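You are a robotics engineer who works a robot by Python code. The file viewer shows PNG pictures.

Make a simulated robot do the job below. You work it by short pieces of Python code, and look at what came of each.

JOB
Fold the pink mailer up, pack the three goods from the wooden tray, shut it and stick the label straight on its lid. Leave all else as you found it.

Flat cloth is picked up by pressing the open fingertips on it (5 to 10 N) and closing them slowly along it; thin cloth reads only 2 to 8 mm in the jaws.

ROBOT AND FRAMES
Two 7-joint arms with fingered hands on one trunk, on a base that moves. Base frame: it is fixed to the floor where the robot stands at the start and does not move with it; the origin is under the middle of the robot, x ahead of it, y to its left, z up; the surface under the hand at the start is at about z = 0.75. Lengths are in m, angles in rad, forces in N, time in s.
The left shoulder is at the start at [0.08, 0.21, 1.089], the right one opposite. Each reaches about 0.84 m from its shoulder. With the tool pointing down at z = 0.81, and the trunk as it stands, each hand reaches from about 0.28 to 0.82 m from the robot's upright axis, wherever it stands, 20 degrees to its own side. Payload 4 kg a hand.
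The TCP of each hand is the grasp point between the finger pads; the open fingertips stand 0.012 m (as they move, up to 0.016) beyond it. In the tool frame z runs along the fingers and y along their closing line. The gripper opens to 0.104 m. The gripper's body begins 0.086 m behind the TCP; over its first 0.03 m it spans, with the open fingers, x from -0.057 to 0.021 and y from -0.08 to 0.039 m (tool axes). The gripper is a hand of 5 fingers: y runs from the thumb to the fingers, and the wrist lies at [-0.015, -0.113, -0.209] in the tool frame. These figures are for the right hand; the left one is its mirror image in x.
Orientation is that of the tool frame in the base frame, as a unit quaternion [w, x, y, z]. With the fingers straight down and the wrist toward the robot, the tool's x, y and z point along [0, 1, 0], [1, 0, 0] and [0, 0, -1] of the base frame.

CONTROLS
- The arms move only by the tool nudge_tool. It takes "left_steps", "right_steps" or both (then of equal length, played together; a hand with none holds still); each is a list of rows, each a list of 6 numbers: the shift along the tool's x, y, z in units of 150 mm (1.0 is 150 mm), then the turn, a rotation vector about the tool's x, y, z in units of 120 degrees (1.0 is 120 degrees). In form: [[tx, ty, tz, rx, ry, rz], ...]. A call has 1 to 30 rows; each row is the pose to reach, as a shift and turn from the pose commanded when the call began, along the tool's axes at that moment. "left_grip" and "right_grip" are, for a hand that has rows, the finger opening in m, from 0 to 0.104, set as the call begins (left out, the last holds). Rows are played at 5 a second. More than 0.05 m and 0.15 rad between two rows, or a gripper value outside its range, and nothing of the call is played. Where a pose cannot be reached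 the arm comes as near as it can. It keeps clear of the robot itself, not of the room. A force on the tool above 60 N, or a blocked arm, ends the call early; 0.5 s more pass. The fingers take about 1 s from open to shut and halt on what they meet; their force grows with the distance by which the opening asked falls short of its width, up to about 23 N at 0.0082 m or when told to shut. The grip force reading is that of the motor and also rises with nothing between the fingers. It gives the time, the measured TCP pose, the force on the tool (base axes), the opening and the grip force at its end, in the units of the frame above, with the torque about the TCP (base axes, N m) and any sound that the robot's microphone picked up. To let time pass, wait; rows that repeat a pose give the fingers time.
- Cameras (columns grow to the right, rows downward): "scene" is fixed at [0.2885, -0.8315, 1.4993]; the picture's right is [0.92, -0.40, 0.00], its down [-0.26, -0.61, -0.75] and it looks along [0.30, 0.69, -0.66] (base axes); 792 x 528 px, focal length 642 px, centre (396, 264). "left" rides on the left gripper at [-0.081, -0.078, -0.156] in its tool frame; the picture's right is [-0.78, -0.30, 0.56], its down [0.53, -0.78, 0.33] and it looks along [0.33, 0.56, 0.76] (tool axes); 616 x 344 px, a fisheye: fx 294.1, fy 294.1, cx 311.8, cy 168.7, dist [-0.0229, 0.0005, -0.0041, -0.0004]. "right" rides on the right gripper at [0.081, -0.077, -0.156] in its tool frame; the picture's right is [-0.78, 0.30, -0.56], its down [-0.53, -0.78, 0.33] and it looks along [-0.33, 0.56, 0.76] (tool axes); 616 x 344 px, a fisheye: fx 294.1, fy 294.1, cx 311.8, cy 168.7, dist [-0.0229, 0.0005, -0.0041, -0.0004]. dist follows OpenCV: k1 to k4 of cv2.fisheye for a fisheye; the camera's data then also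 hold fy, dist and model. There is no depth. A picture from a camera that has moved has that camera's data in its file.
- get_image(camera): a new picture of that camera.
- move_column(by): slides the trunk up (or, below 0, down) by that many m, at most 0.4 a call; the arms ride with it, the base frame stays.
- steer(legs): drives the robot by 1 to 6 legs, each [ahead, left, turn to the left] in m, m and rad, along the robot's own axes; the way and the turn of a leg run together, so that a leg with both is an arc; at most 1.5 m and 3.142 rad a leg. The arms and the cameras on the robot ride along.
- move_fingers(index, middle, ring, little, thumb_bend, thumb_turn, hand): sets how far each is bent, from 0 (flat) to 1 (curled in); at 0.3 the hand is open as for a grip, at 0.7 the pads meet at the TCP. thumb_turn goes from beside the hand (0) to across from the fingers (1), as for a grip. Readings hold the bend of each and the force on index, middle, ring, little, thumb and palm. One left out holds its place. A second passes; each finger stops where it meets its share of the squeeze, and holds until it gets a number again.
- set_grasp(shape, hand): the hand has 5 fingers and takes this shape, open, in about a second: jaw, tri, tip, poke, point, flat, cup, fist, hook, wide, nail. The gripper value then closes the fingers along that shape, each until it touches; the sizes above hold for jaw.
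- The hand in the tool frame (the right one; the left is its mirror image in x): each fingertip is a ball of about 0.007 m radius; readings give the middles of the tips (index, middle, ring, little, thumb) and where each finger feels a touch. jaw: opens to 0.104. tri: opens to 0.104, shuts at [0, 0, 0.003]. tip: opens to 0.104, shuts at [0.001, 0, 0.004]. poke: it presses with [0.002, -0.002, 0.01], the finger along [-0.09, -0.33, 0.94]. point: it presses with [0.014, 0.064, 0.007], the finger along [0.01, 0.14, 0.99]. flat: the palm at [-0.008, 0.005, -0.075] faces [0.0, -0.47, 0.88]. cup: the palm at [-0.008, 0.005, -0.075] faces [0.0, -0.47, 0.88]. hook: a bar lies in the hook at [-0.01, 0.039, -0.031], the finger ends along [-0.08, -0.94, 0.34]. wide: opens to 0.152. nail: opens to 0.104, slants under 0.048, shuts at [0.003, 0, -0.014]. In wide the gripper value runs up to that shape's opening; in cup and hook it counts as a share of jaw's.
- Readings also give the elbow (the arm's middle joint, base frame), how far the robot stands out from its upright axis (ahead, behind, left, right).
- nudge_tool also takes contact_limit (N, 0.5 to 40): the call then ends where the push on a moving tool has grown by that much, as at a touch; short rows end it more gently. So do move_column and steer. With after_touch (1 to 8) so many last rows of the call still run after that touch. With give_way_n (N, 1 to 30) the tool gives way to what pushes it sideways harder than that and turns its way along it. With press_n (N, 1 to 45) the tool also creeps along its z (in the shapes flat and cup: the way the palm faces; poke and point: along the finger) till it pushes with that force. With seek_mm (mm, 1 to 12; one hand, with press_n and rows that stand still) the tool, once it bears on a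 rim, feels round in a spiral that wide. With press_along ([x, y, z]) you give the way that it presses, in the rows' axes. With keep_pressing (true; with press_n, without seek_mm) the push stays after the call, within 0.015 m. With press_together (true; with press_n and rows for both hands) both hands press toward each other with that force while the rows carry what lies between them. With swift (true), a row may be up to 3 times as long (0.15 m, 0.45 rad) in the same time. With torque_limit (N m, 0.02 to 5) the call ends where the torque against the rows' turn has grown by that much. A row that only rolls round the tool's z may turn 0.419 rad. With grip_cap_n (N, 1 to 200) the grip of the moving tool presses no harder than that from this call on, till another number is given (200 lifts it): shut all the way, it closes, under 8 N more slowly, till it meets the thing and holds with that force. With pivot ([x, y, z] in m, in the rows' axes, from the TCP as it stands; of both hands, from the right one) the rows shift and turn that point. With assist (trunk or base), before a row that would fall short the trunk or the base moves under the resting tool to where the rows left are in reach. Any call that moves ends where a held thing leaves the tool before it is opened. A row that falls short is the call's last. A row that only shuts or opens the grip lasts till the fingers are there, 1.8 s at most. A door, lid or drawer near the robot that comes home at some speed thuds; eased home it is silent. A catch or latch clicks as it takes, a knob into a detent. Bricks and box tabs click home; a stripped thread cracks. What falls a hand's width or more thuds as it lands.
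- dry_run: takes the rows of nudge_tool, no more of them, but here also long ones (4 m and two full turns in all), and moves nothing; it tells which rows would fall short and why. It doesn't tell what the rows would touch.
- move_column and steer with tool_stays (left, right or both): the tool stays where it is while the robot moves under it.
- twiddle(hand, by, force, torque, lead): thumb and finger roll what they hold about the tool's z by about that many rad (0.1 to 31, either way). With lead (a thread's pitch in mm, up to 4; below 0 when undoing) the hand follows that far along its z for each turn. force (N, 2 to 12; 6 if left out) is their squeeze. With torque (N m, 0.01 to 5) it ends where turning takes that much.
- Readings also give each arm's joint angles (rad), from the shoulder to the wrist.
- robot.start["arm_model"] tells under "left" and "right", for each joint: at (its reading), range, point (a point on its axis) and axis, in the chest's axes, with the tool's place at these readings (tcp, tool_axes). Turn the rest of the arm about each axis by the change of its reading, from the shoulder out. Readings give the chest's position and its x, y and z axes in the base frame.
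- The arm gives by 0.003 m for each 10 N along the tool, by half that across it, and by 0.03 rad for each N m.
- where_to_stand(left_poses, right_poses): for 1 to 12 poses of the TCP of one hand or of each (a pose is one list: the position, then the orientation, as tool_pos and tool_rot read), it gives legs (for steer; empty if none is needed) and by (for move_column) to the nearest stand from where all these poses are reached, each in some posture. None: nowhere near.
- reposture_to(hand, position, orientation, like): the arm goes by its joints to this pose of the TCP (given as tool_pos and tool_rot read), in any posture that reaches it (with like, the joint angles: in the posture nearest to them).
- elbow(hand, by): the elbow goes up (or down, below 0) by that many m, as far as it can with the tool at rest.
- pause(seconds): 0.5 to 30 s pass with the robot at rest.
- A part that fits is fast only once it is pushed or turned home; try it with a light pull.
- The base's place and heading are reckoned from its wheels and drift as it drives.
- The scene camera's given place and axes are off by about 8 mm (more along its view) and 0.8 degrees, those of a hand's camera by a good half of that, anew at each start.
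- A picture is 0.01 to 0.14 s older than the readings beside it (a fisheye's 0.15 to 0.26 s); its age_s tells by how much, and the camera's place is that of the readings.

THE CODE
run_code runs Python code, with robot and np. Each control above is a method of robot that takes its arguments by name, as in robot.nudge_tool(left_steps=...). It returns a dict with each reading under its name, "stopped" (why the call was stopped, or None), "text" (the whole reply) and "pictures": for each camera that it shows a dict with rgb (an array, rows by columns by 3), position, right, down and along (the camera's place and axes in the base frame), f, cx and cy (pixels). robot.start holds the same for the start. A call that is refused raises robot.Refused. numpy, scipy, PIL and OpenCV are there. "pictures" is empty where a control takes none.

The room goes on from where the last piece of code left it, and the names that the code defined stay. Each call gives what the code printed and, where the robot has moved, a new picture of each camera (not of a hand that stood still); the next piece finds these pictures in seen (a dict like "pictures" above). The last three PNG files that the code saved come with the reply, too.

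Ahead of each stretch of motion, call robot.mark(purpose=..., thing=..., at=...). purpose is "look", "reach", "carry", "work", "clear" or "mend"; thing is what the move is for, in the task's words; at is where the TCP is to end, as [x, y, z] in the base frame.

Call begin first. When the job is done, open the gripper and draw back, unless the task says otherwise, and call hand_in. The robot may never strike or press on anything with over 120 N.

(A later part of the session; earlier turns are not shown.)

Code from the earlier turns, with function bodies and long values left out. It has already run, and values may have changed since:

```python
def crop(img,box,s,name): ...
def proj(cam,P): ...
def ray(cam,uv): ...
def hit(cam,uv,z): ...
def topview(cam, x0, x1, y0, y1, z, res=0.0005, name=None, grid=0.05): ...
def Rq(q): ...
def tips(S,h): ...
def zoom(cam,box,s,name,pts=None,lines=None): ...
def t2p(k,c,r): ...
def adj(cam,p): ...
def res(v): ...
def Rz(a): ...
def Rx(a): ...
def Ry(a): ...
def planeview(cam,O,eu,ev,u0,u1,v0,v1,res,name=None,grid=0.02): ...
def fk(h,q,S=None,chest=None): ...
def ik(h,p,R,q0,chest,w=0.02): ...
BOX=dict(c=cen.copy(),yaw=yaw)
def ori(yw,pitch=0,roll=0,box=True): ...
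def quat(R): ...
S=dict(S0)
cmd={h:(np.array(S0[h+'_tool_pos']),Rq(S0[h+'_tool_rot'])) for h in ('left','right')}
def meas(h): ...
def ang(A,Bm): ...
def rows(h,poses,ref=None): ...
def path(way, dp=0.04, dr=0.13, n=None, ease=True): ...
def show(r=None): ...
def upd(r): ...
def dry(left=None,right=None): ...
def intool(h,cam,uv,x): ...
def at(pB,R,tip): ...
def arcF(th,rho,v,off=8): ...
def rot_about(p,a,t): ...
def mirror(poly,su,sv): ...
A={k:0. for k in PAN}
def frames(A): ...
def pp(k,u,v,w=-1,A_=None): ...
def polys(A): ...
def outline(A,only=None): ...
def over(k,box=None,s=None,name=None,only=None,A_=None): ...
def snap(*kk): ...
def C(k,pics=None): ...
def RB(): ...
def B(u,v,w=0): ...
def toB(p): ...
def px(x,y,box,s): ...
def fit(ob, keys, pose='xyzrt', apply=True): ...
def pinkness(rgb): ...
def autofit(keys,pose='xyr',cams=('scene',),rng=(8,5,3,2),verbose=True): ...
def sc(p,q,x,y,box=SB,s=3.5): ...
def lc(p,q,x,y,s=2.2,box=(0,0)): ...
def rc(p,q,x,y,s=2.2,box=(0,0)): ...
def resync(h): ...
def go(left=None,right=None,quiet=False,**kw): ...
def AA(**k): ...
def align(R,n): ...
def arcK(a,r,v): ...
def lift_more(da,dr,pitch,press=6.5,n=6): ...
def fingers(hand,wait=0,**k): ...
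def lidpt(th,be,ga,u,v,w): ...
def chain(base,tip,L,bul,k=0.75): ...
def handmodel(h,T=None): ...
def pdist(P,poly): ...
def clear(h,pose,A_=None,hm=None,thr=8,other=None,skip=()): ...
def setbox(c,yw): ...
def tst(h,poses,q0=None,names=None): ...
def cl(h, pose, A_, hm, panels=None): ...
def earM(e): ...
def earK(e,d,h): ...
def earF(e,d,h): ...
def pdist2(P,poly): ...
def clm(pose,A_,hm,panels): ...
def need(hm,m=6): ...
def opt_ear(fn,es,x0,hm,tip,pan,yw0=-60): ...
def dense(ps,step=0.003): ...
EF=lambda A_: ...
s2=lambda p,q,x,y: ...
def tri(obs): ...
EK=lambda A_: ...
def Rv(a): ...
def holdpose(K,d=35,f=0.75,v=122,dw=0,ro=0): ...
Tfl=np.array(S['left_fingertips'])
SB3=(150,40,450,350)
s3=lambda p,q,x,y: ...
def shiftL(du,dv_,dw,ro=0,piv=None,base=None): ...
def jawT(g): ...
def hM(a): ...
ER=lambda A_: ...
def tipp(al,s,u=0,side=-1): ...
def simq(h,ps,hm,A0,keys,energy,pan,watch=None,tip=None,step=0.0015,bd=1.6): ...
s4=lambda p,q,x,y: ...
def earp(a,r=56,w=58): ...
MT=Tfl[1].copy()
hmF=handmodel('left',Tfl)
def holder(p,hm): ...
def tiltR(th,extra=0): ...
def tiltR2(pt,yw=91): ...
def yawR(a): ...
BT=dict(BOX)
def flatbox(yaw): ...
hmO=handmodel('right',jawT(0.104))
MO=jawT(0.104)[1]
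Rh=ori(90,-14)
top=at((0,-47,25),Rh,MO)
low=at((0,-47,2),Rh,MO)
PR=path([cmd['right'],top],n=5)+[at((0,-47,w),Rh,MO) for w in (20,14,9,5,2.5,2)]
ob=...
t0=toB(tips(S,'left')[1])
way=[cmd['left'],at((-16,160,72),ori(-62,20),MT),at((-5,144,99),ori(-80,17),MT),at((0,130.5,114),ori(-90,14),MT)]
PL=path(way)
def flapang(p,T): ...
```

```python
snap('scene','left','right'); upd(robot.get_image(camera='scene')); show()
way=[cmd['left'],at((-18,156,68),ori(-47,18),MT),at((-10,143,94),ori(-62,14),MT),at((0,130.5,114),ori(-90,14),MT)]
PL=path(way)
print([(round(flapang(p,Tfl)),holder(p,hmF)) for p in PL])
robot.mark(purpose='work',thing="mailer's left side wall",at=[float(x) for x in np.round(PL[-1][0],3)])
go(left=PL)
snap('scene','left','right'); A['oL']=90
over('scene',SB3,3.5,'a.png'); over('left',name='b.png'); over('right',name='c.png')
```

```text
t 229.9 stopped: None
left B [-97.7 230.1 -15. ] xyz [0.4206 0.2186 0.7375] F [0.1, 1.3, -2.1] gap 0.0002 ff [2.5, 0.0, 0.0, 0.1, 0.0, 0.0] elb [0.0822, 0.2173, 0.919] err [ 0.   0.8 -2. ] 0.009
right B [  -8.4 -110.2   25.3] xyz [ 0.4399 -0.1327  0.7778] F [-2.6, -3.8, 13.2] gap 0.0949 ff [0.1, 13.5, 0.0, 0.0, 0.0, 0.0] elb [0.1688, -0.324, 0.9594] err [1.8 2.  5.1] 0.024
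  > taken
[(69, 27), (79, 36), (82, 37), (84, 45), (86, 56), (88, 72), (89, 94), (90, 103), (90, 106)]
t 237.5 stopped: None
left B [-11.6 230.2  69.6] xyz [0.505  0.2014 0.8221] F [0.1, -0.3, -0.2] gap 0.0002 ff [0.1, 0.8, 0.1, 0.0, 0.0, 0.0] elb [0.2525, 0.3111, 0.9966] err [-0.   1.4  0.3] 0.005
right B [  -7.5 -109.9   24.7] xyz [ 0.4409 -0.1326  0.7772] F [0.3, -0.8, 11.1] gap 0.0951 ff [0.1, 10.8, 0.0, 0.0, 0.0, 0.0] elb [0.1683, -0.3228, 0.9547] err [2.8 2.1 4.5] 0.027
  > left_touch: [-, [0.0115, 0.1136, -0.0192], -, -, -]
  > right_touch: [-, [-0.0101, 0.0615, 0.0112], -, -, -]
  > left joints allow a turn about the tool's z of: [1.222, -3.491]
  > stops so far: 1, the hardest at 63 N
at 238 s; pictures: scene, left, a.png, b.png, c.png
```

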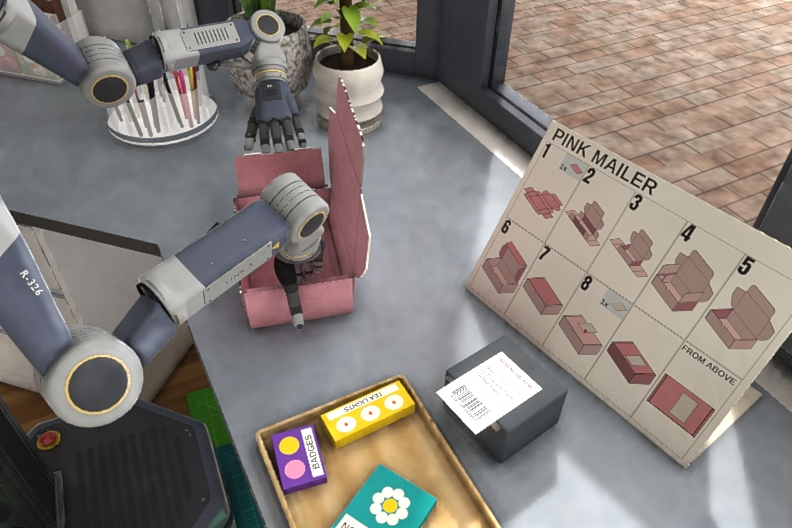

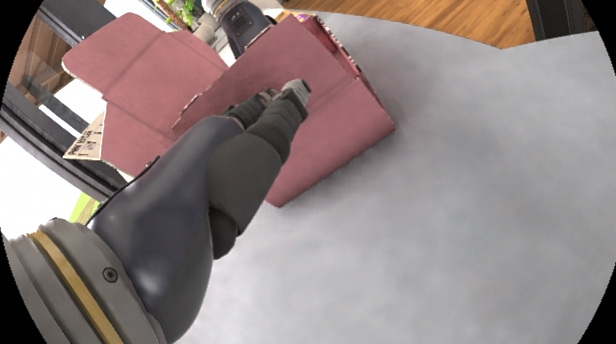

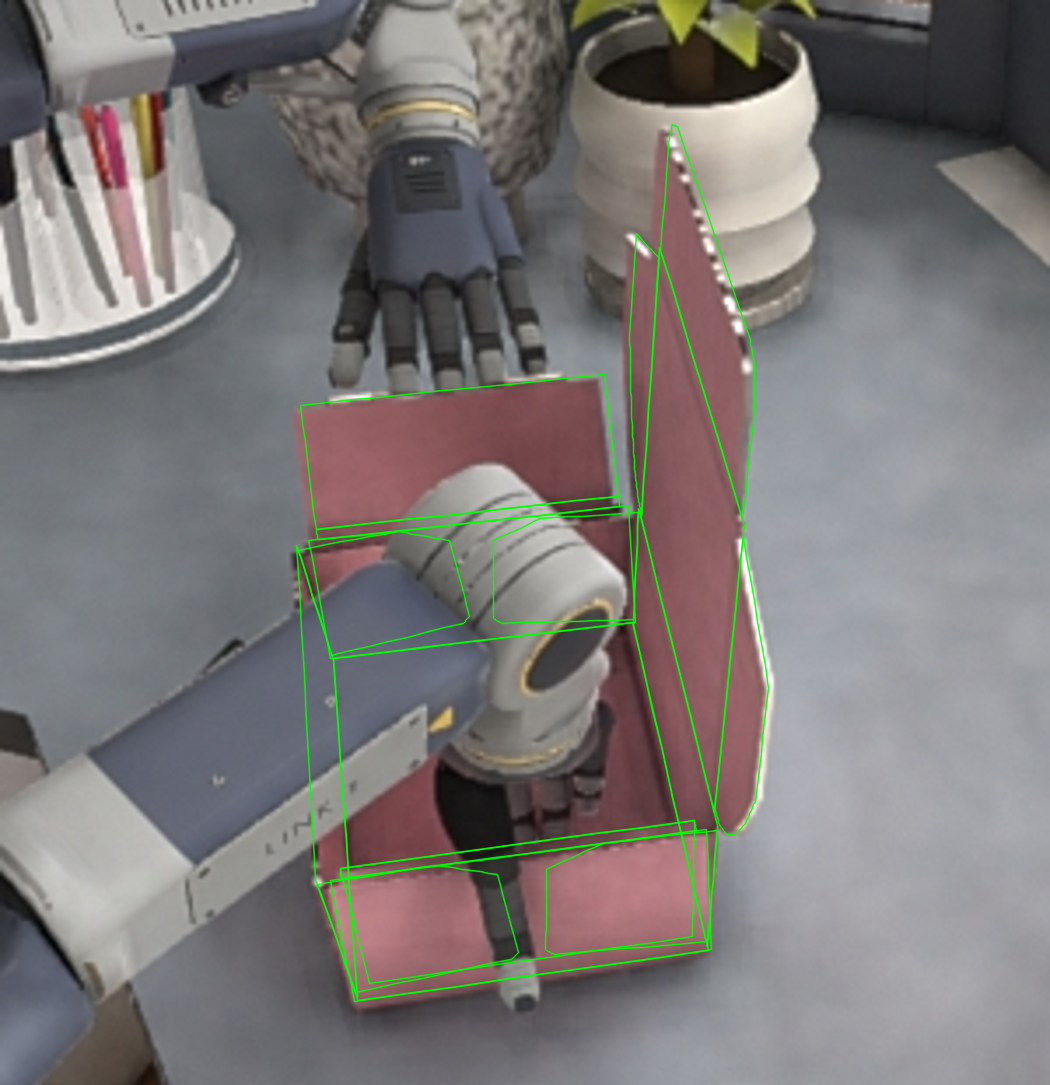

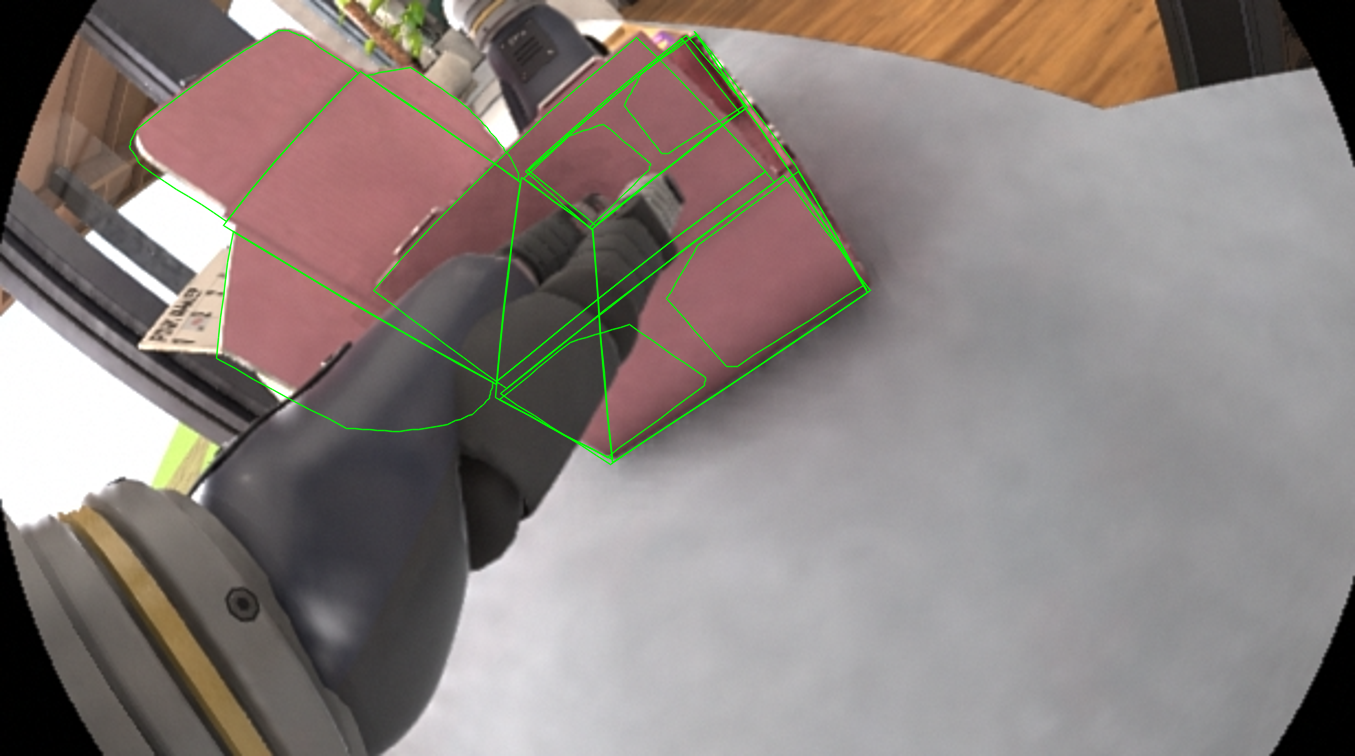

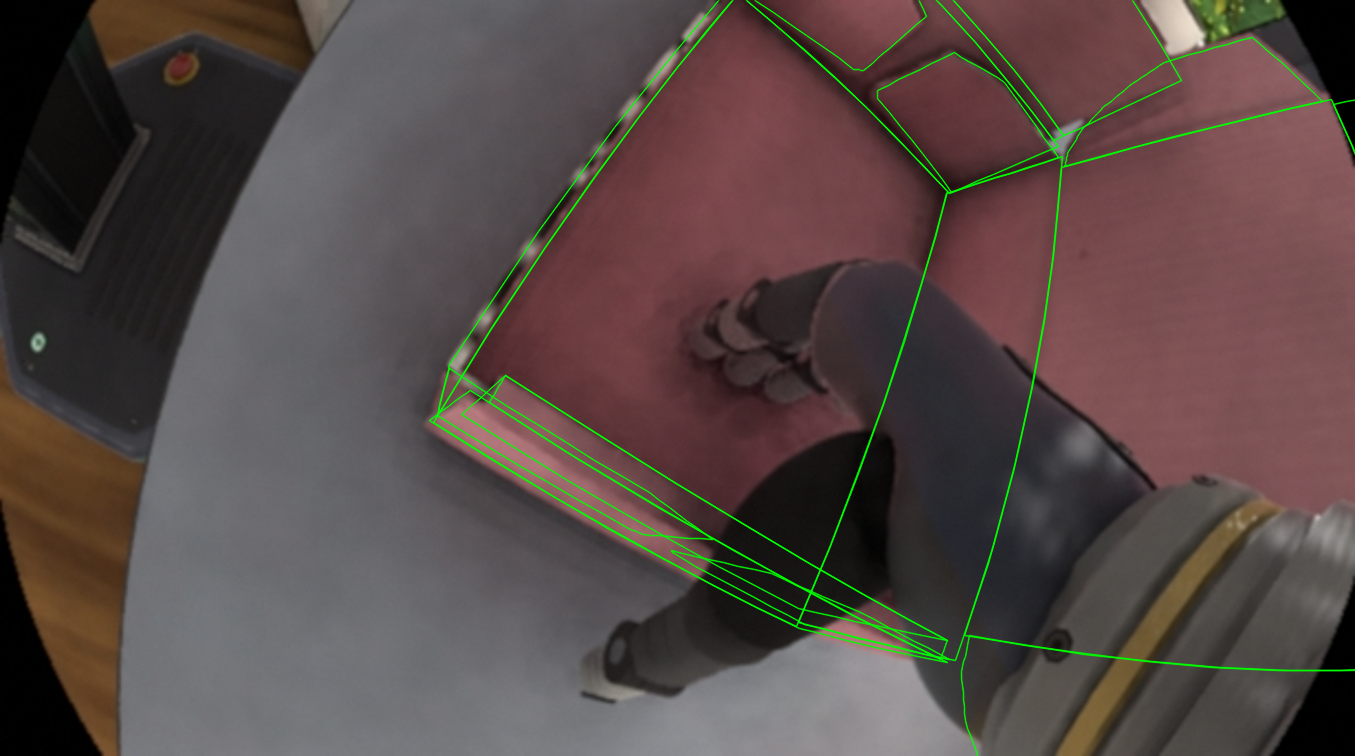

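```python
BOX['c']=B(-0.5,-0.8,0)
upd(robot.set_grasp(shape='jaw',hand='left')); show(); print(S['left_fingertips'],S['left_bend'])
mir=np.array([-1,1,1]); G=0.052; TJ=jawT(G)*mir; MJ=TJ[1]; hmJ=handmodel('left',TJ)
def rollpose(al,s,pt): return at(tipp(al,s,0,side=1),ori(-90,pt),MJ)
RP=[(0,52,14),(15,54,17),(30,54,20),(45,51,23),(60,47,26),(76,42,28),(90,42,26),(105,45,22),(120,52,17),(135,62,10)]
for al,s,pt in RP:
    p=rollpose(al,s,pt); X=toB(p[0]+TJ@p[1].T)
    print(al,'TCP',np.round(toB(p[0])),'mid',np.round(X[1]),'th',np.round(X[4]),clear('left',p,AA(sL=al/2,iL=al/2),hmJ,7))
tst('left',[rollpose(*x) for x in RP[::3]])
snap('scene','left')
over('scene',SB3,3.5,'a.png')
```

```text
t 241.0 stopped: None
left B [-11.3 230.9  69.2] xyz [0.5048 0.2013 0.8217] F [1.4, 0.4, -0.4] gap 0.1 ff [0.1, 0.3, 0.0, 0.0, 0.0, 0.0] elb [0.252, 0.3085, 0.996] err [-0.2  1.3 -0.1] 0.005
right B [  -7.3 -109.    25. ] xyz [ 0.4406 -0.1325  0.7775] F [-0.7, -1.3, 12.2] gap 0.0958 ff [0.1, 11.8, 0.0, 0.0, 0.1, 0.0] elb [0.1683, -0.3228, 0.9547] err [2.5 2.2 4.8] 0.027
  > left_touch: [-, [0.0102, 0.0751, -0.0147], -, -, -]
  > right_touch: [-, [-0.0095, 0.0618, 0.0111], -, -, -]
  > stops so far: 1, the hardest at 63 N
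[[-0.0056, 0.0605, 0.0016], [0.0111, 0.0627, 0.0044], [0.0274, 0.0648, -0.0006], [0.0441, 0.0596, -0.0211], [-0.0092, -0.0531, 0.0037]] [0.29, 0.28, 0.27, 0.26, 0.32, 0.9]
0 TCP [-11. 164. 131.] mid [ -0. 131. 133.] th [-11. 196. 119.] ring1/iL:-5 mid1/iL:-5 ring2/iL:-4 idx1/iL:-4 mid2/iL:-3 idx2/iL:-3 lit2/iL:2 lit1/iL:6
15 TCP [-11. 149. 132.] mid [ -0. 116. 136.] th [-11. 180. 118.] mid2/iL:0 idx2/iL:0 mid1/iL:1 ring2/iL:1 idx1/iL:2 ring1/iL:2
30 TCP [-11. 134. 126.] mid [  0. 101. 132.] th [-11. 165. 111.] mid2/iL:0 idx2/iL:0 ring2/iL:2 mid1/iL:7
45 TCP [-11. 123. 115.] mid [  0.  90. 123.] th [-11. 152.  98.] mid2/iL:0 idx2/iL:0 ring2/iL:3
60 TCP [-11. 115. 102.] mid [  0.  83. 111.] th [-11. 144.  83.] mid2/iL:0 idx2/iL:0 ring2/iL:4
76 TCP [-11. 112.  88.] mid [-0. 80. 98.] th [-11. 140.  68.] mid2/iL:0 idx2/iL:0 ring2/iL:4 th2/eFL:5
90 TCP [-11. 109.  79.] mid [-0. 76. 88.] th [-11. 137.  60.] mid2/iL:0 idx2/iL:0 th2/eFL:2 ring2/iL:4 th2/oL:5
105 TCP [-11. 105.  68.] mid [-0. 72. 75.] th [-11. 135.  51.] th2/eFL:0 mid2/iL:0 idx2/iL:0 th2/oL:3 ring2/iL:4
120 TCP [-11. 102.  55.] mid [ 0. 68. 59.] th [-11. 133.  41.] th2/eFL:-2 mid2/iL:0 idx2/iL:0 th2/oL:1 ring2/iL:3
135 TCP [-11. 101.  39.] mid [ 0. 67. 39.] th [-11. 134.  29.] th2/eFL:-2 mid2/iL:0 idx2/iL:0 th2/oL:2 ring2/iL:3
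left 0 [0.492 0.136 0.884] err 0.0000 0.000 [ 0.41  0.74 -0.45  1.08  1.21 -1.85 -1.56] elb [0.25 0.29 0.99] wr [0.54 0.29 1.06]
left 1 [0.483 0.095 0.868] err 0.0000 0.000 [ 0.36  0.68 -0.41  1.01  1.3  -1.79 -1.61] elb [0.24 0.28 0.97] wr [0.54 0.27 1.02]
left 2 [0.481 0.082 0.831] err 0.0000 0.000 [ 0.32  0.65 -0.41  0.89  1.32 -1.73 -1.73] elb [0.23 0.27 0.97] wr [0.53 0.27 0.97]
left 3 [0.479 0.074 0.792] err 0.0000 0.000 [ 0.29  0.61 -0.51  1.    1.1  -1.61 -1.63] elb [0.23 0.26 0.96] wr [0.52 0.22 0.98]
at 242 s; pictures: scene, left, a.png
```

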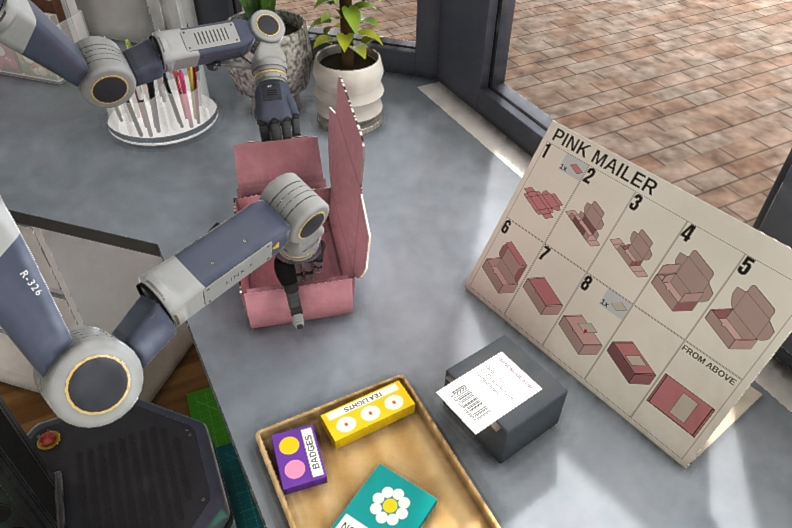

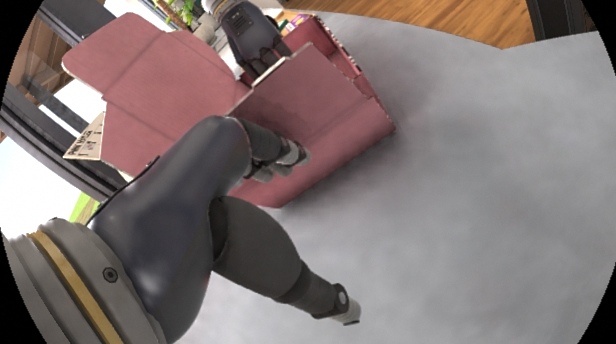

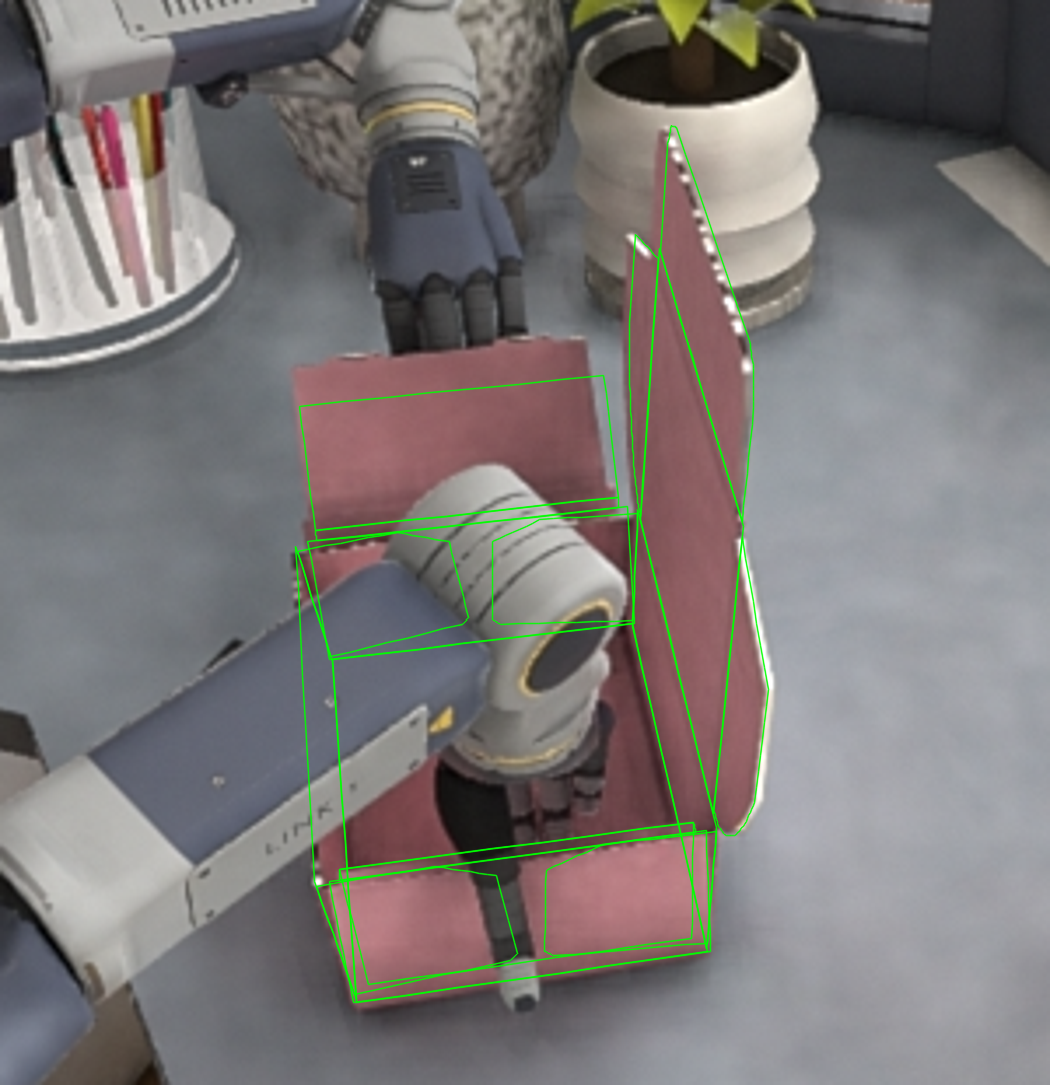

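```python
A['eFL']=90; A['eKL']=90
way=[cmd['left'],(B(-11,196,104),ori(-90,14))]+[rollpose(*x) for x in RP[:8]]
PL=path(way,dp=0.022)
print(len(PL)); dry(left=PL)
robot.mark(purpose='work',thing="mailer's left inner wall",at=[float(x) for x in np.round(PL[-1][0],3)])
go(left=PL,left_grip=G)
print(np.round(toB(tips(S,'left')),1))
snap('scene','left','right'); A.update(sL=52,iL=53)
over('scene',SB3,3.5,'a.png'); over('left',name='b.png'); over('right',name='c.png')
```

```text
11
every row is in reach
left fingertips at the last pose, as now bent (base frame): [[0.463, 0.028, 0.837], [0.479, 0.022, 0.838], [0.496, 0.019, 0.842], [0.512, 0.026, 0.859], [0.491, 0.133, 0.796]]
t 246.8 stopped: None
left B [-11.2 107.   67.1] xyz [0.4801 0.0799 0.8196] F [0.0, -0.5, 2.9] gap 0.0522 ff [0.0, 2.9, 0.0, 0.0, 0.0, 0.0] elb [0.228, 0.2676, 0.9652] err [ 0.2  1.8 -1.1] 0.003
right B [  -7.3 -109.3   24.9] xyz [ 0.4405 -0.1328  0.7774] F [-1.1, -1.2, 12.2] gap 0.0958 ff [0.0, 11.4, 0.0, 0.0, 0.0, 0.0] elb [0.172, -0.3224, 0.954] err [2.4 1.9 4.7] 0.027
  > left_touch: [-, [0.0099, 0.0314, 0.0122], -, -, -]
  > right_touch: [-, [-0.009, 0.0628, 0.0114], -, -, -]
  > left joints allow a turn about the tool's z of: [1.396, -3.316]
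  > stops so far: 1, the hardest at 63 N
[[-16.9  74.2  75.2]
 [ -0.4  75.1  76. ]
 [ 16.6  76.   79.6]
 [ 32.1  79.6  91.4]
 [-10.9 136.9  51. ]]
at 247 s; pictures: scene, left, a.png, b.png, c.png
```

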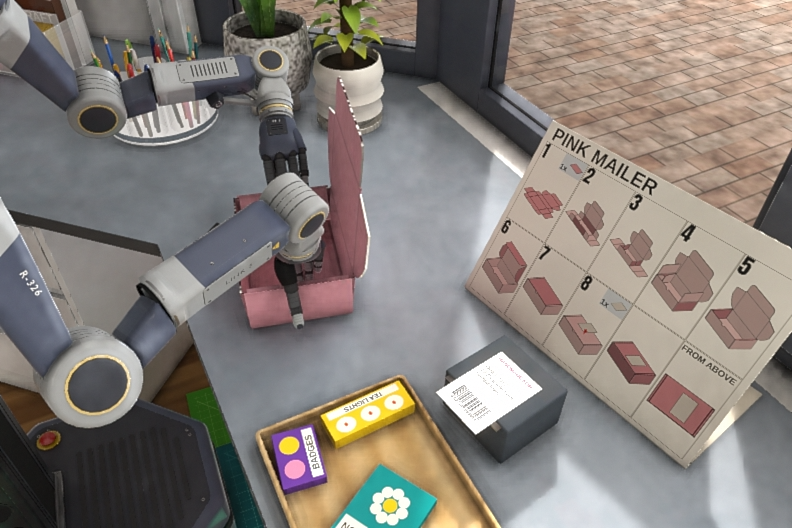

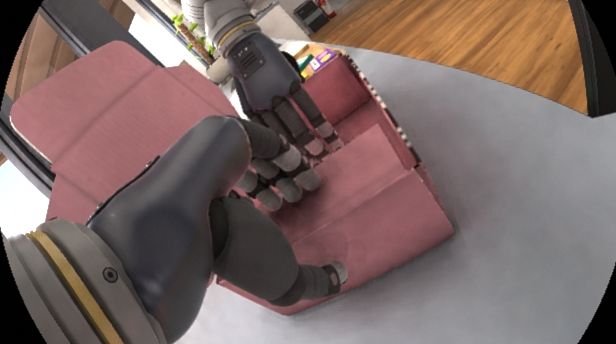

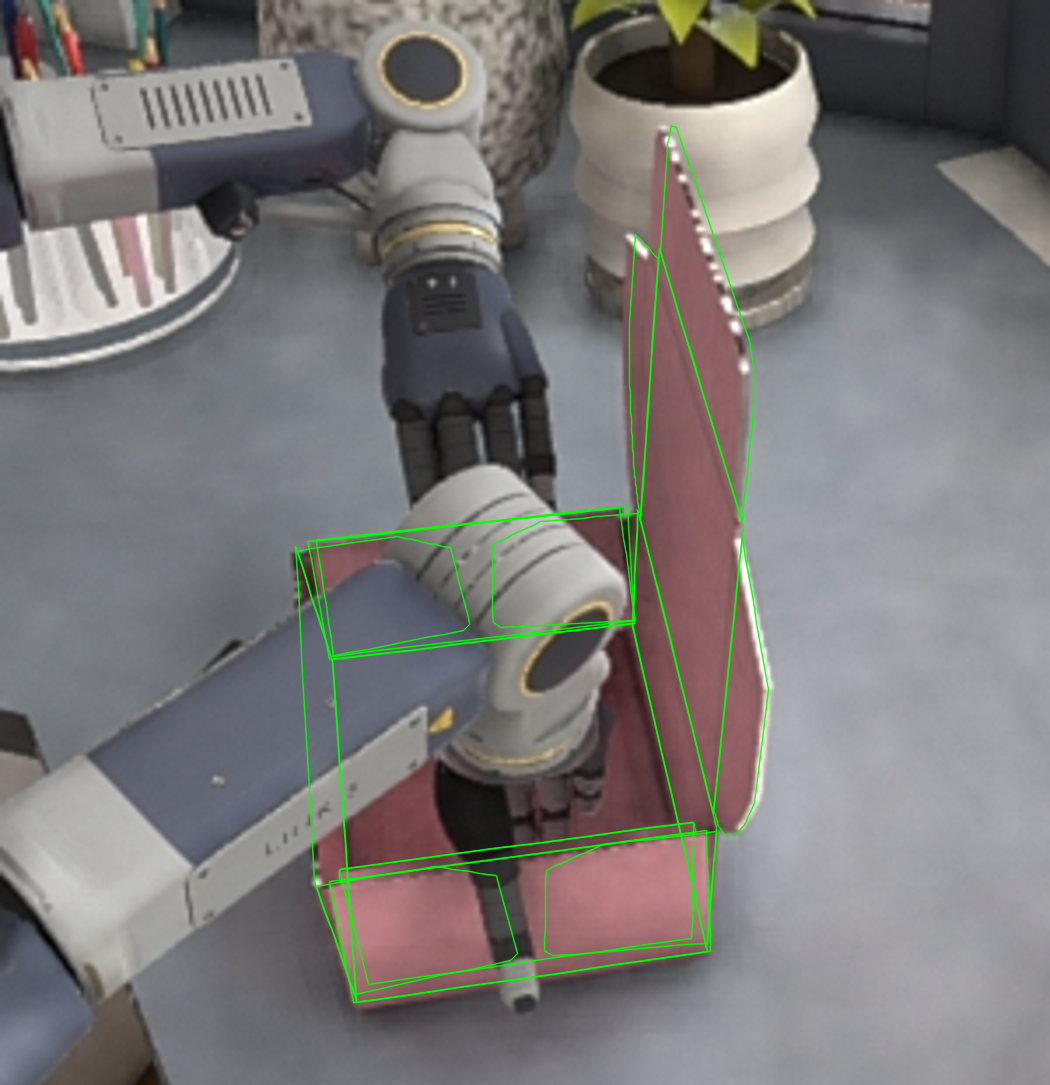

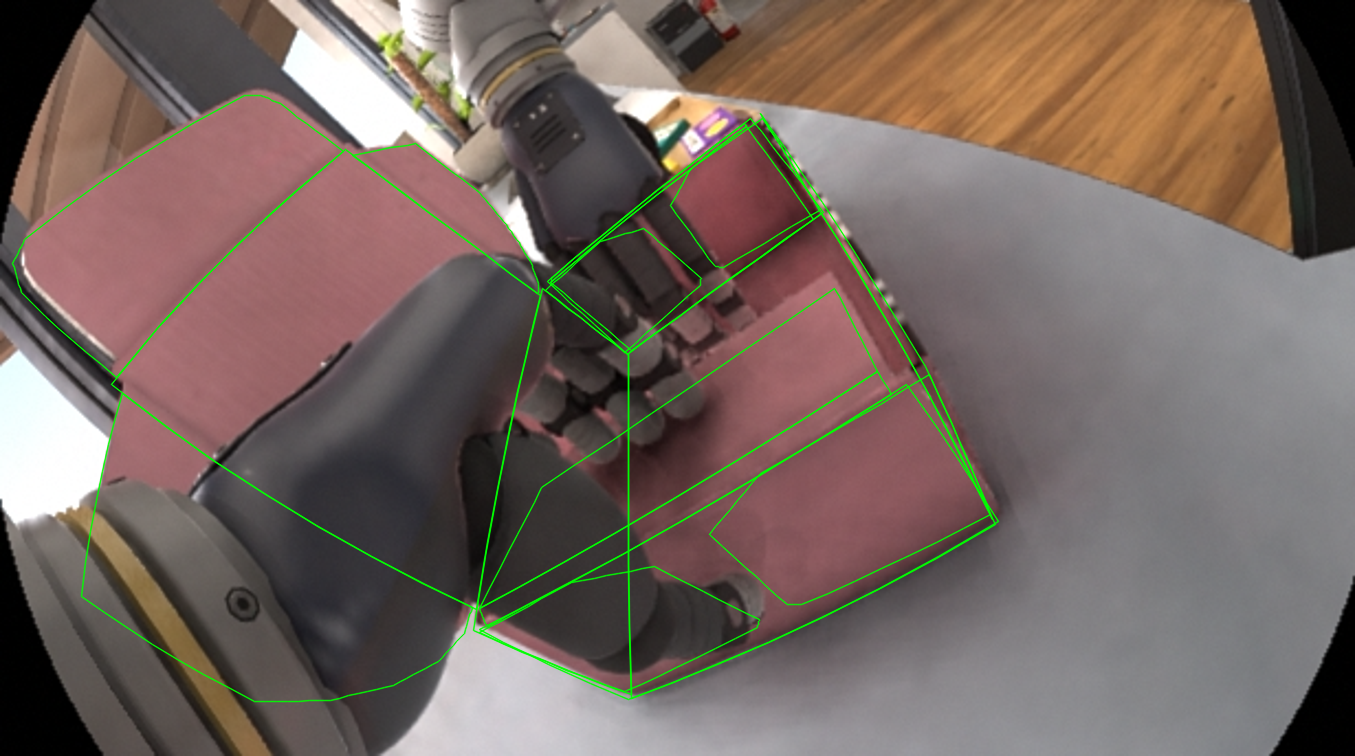

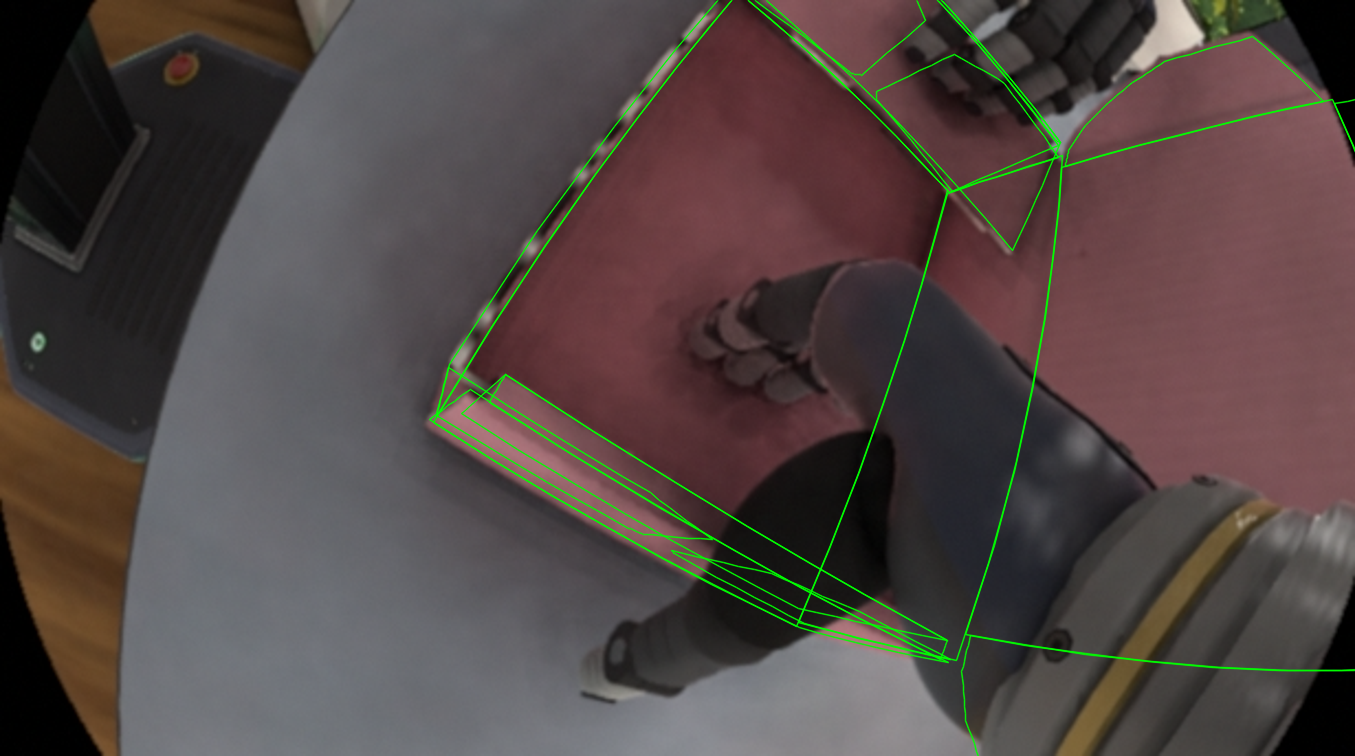

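```python
PL=[rollpose(113,48.5,20),rollpose(123,54,16),rollpose(132,59,11),rollpose(138,63,7)]
go(left=PL)
print(np.round(toB(tips(S,'left')),1))
if not S['stopped'] and np.linalg.norm(S['left_ft_force'])<9:
    PL=[(B(-11,v,w),ori(-90,pt)) for v,w,pt in [(106,33.5,7.5),(111,33,8.5),(115,32,10),(117.5,31.3,11.5),(118.5,31,12.5),(118.5,31,13)]]
    robot.mark(purpose='work',thing="mailer's left inner wall",at=[float(x) for x in np.round(PL[-1][0],3)])
    go(left=PL,left_grip=0.0,grip_cap_n=14)
    print(np.round(toB(tips(S,'left')),1))
snap('scene','left','right'); A.update(sL=85,iL=92)
over('scene',SB3,3.5,'a.png'); over('left',name='b.png'); zoom(C('right'),(280,0,520,130),5.5,'c.png')
```

```text
t 250.6 stopped: None
left B [-11.  103.   36.5] xyz [0.4795 0.076  0.789 ] F [-0.8, -0.6, 0.9] gap 0.0522 ff [0.0, 1.9, 0.0, 0.0, 0.0, 0.0] elb [0.2242, 0.2682, 0.9623] err [ 0.2  0.7 -1.3] 0.002
right B [  -7.  -109.3   25.2] xyz [ 0.4408 -0.1328  0.7777] F [-1.2, -0.8, 12.3] gap 0.0958 ff [0.0, 12.1, 0.0, 0.0, 0.0, 0.0] elb [0.1686, -0.3223, 0.9538] err [2.7 1.9 5. ] 0.027
  > left_touch: [-, [0.0116, 0.0323, 0.0113], -, -, -]
  > right_touch: [-, [-0.0091, 0.0617, 0.0107], -, -, -]
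  > left joints allow a turn about the tool's z of: [1.745, -4.712]
  > stops so far: 1, the hardest at 63 N
[[-16.7  69.3  35.8]
 [ -0.2  69.9  36.7]
 [ 16.8  69.8  40.4]
 [ 32.3  70.2  52.7]
 [-10.7 136.2  28.9]]
t 252.4 stopped: None
left B [-11.3 118.   29.4] xyz [0.4822 0.0907 0.7819] F [-0.8, -1.7, -0.7] gap 0.0401 ff [0.5, 0.5, 0.7, 0.4, 0.1, 0.0] elb [0.2269, 0.2691, 0.9635] err [-0.4 -0.5 -1.6] 0.003
right B [  -7.  -109.1   24.6] xyz [ 0.4409 -0.1326  0.7771] F [0.1, 0.9, 10.8] gap 0.0951 ff [0.0, 10.3, 0.0, 0.0, 0.0, 0.1] elb [0.1686, -0.3223, 0.9538] err [2.8 2.1 4.4] 0.027
  > left_touch: [[-0.0052, 0.029, 0.006], [0.011, 0.0289, 0.0051], [0.0279, 0.0269, 0.0018], [0.0436, 0.0229, -0.0111], -]
  > right_touch: [-, [-0.0088, 0.0629, 0.0102], -, -, -]
  > left joints allow a turn about the tool's z of: [1.571, -4.712]
  > stops so far: 1, the hardest at 63 N
[[-16.7  83.6  33.3]
 [ -0.2  83.   33.7]
 [ 16.9  86.3  35.9]
 [ 31.5  93.3  48.2]
 [-11.6 136.   21.5]]
at 253 s; pictures: scene, left, a.png, b.png, c.png
```

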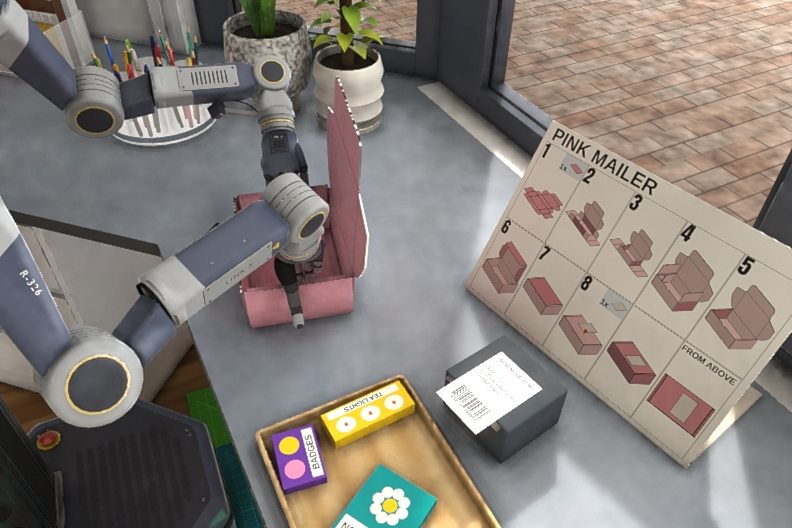

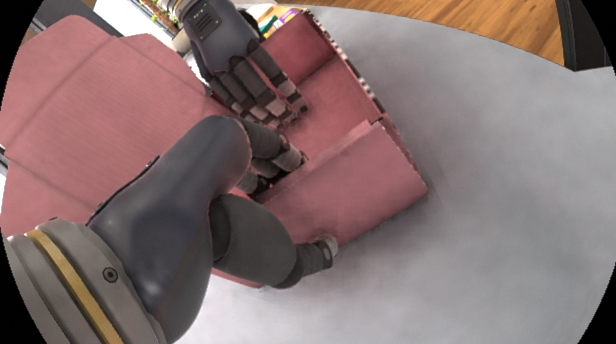

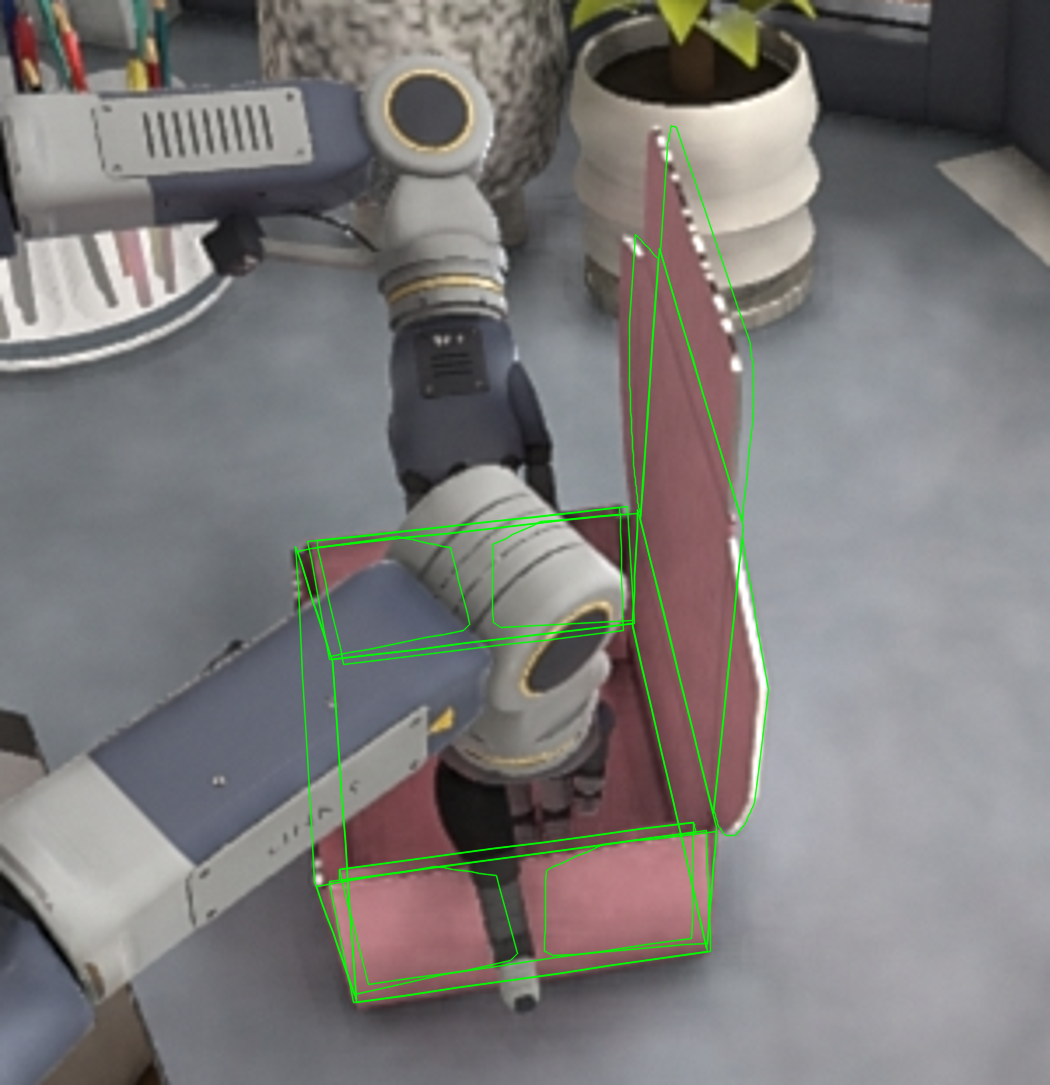

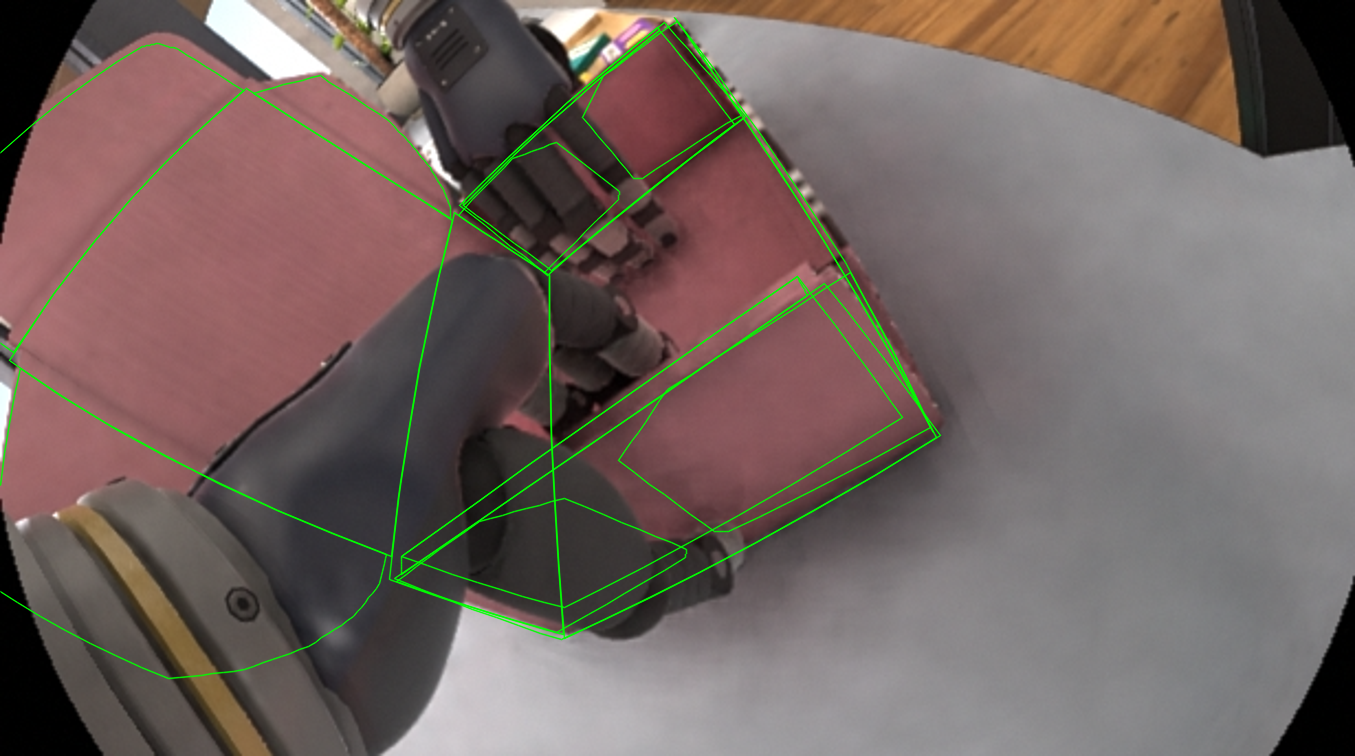

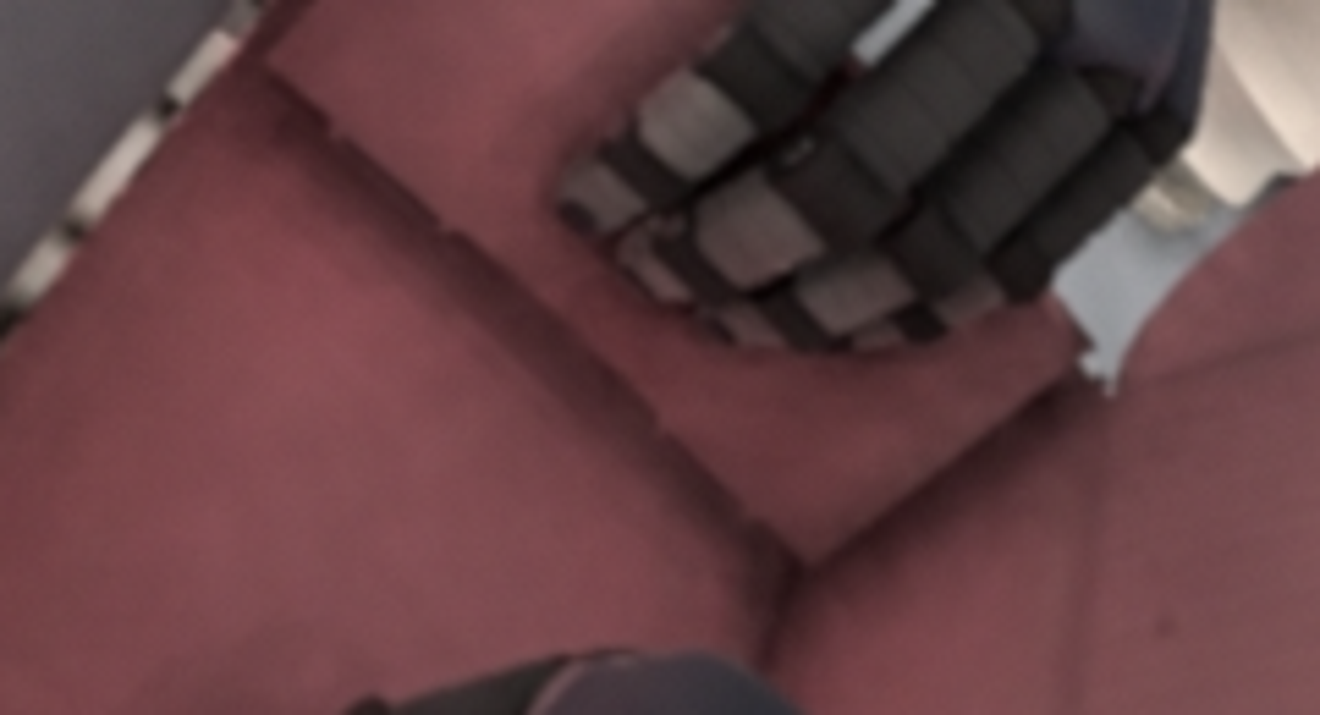

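```python
PL=[(B(-11,118.5,31.3),ori(-90,13.5))]
go(left=PL,left_grip=0.0,grip_cap_n=200)
print(np.round(toB(tips(S,'left')),1))
snap('left','right')
zoom(C('right'),(280,0,520,130),5.5,'c.png')
```

```text
t 255.8 stopped: None
left B [-11.6 120.5  28.8] xyz [0.4824 0.0932 0.7813] F [-0.7, 4.2, 0.5] gap 0.0244 ff [7.6, 3.2, 1.6, 0.1, 17.6, 0.1] elb [0.2269, 0.2691, 0.9635] err [-0.2  2.  -2.5] 0.006
right B [  -6.8 -109.    25. ] xyz [ 0.4411 -0.1326  0.7775] F [-0.1, -1.5, 11.3] gap 0.0948 ff [0.0, 11.8, 0.0, 0.0, 0.0, 0.0] elb [0.1686, -0.3223, 0.9538] err [3.  2.1 4.8] 0.027
  > left_touch: [[-0.0052, 0.0215, 0.0031], [0.0105, 0.0204, 0.0032], [0.0268, 0.0199, 0.0001], -, [0.0001, -0.0003, 0.0025]]
  > right_touch: [-, [-0.0086, 0.0594, 0.0104], -, -, -]
  > left joints allow a turn about the tool's z of: [1.396, -4.712]
  > stops so far: 1, the hardest at 63 N
[[-1.620e+01  9.660e+01  3.140e+01]
 [-1.000e-01  9.390e+01  3.160e+01]
 [ 1.530e+01  9.650e+01  3.450e+01]
 [ 3.010e+01  9.460e+01  4.690e+01]
 [-1.290e+01  1.258e+02  2.590e+01]]
at 256 s; pictures: scene, left, c.png
```

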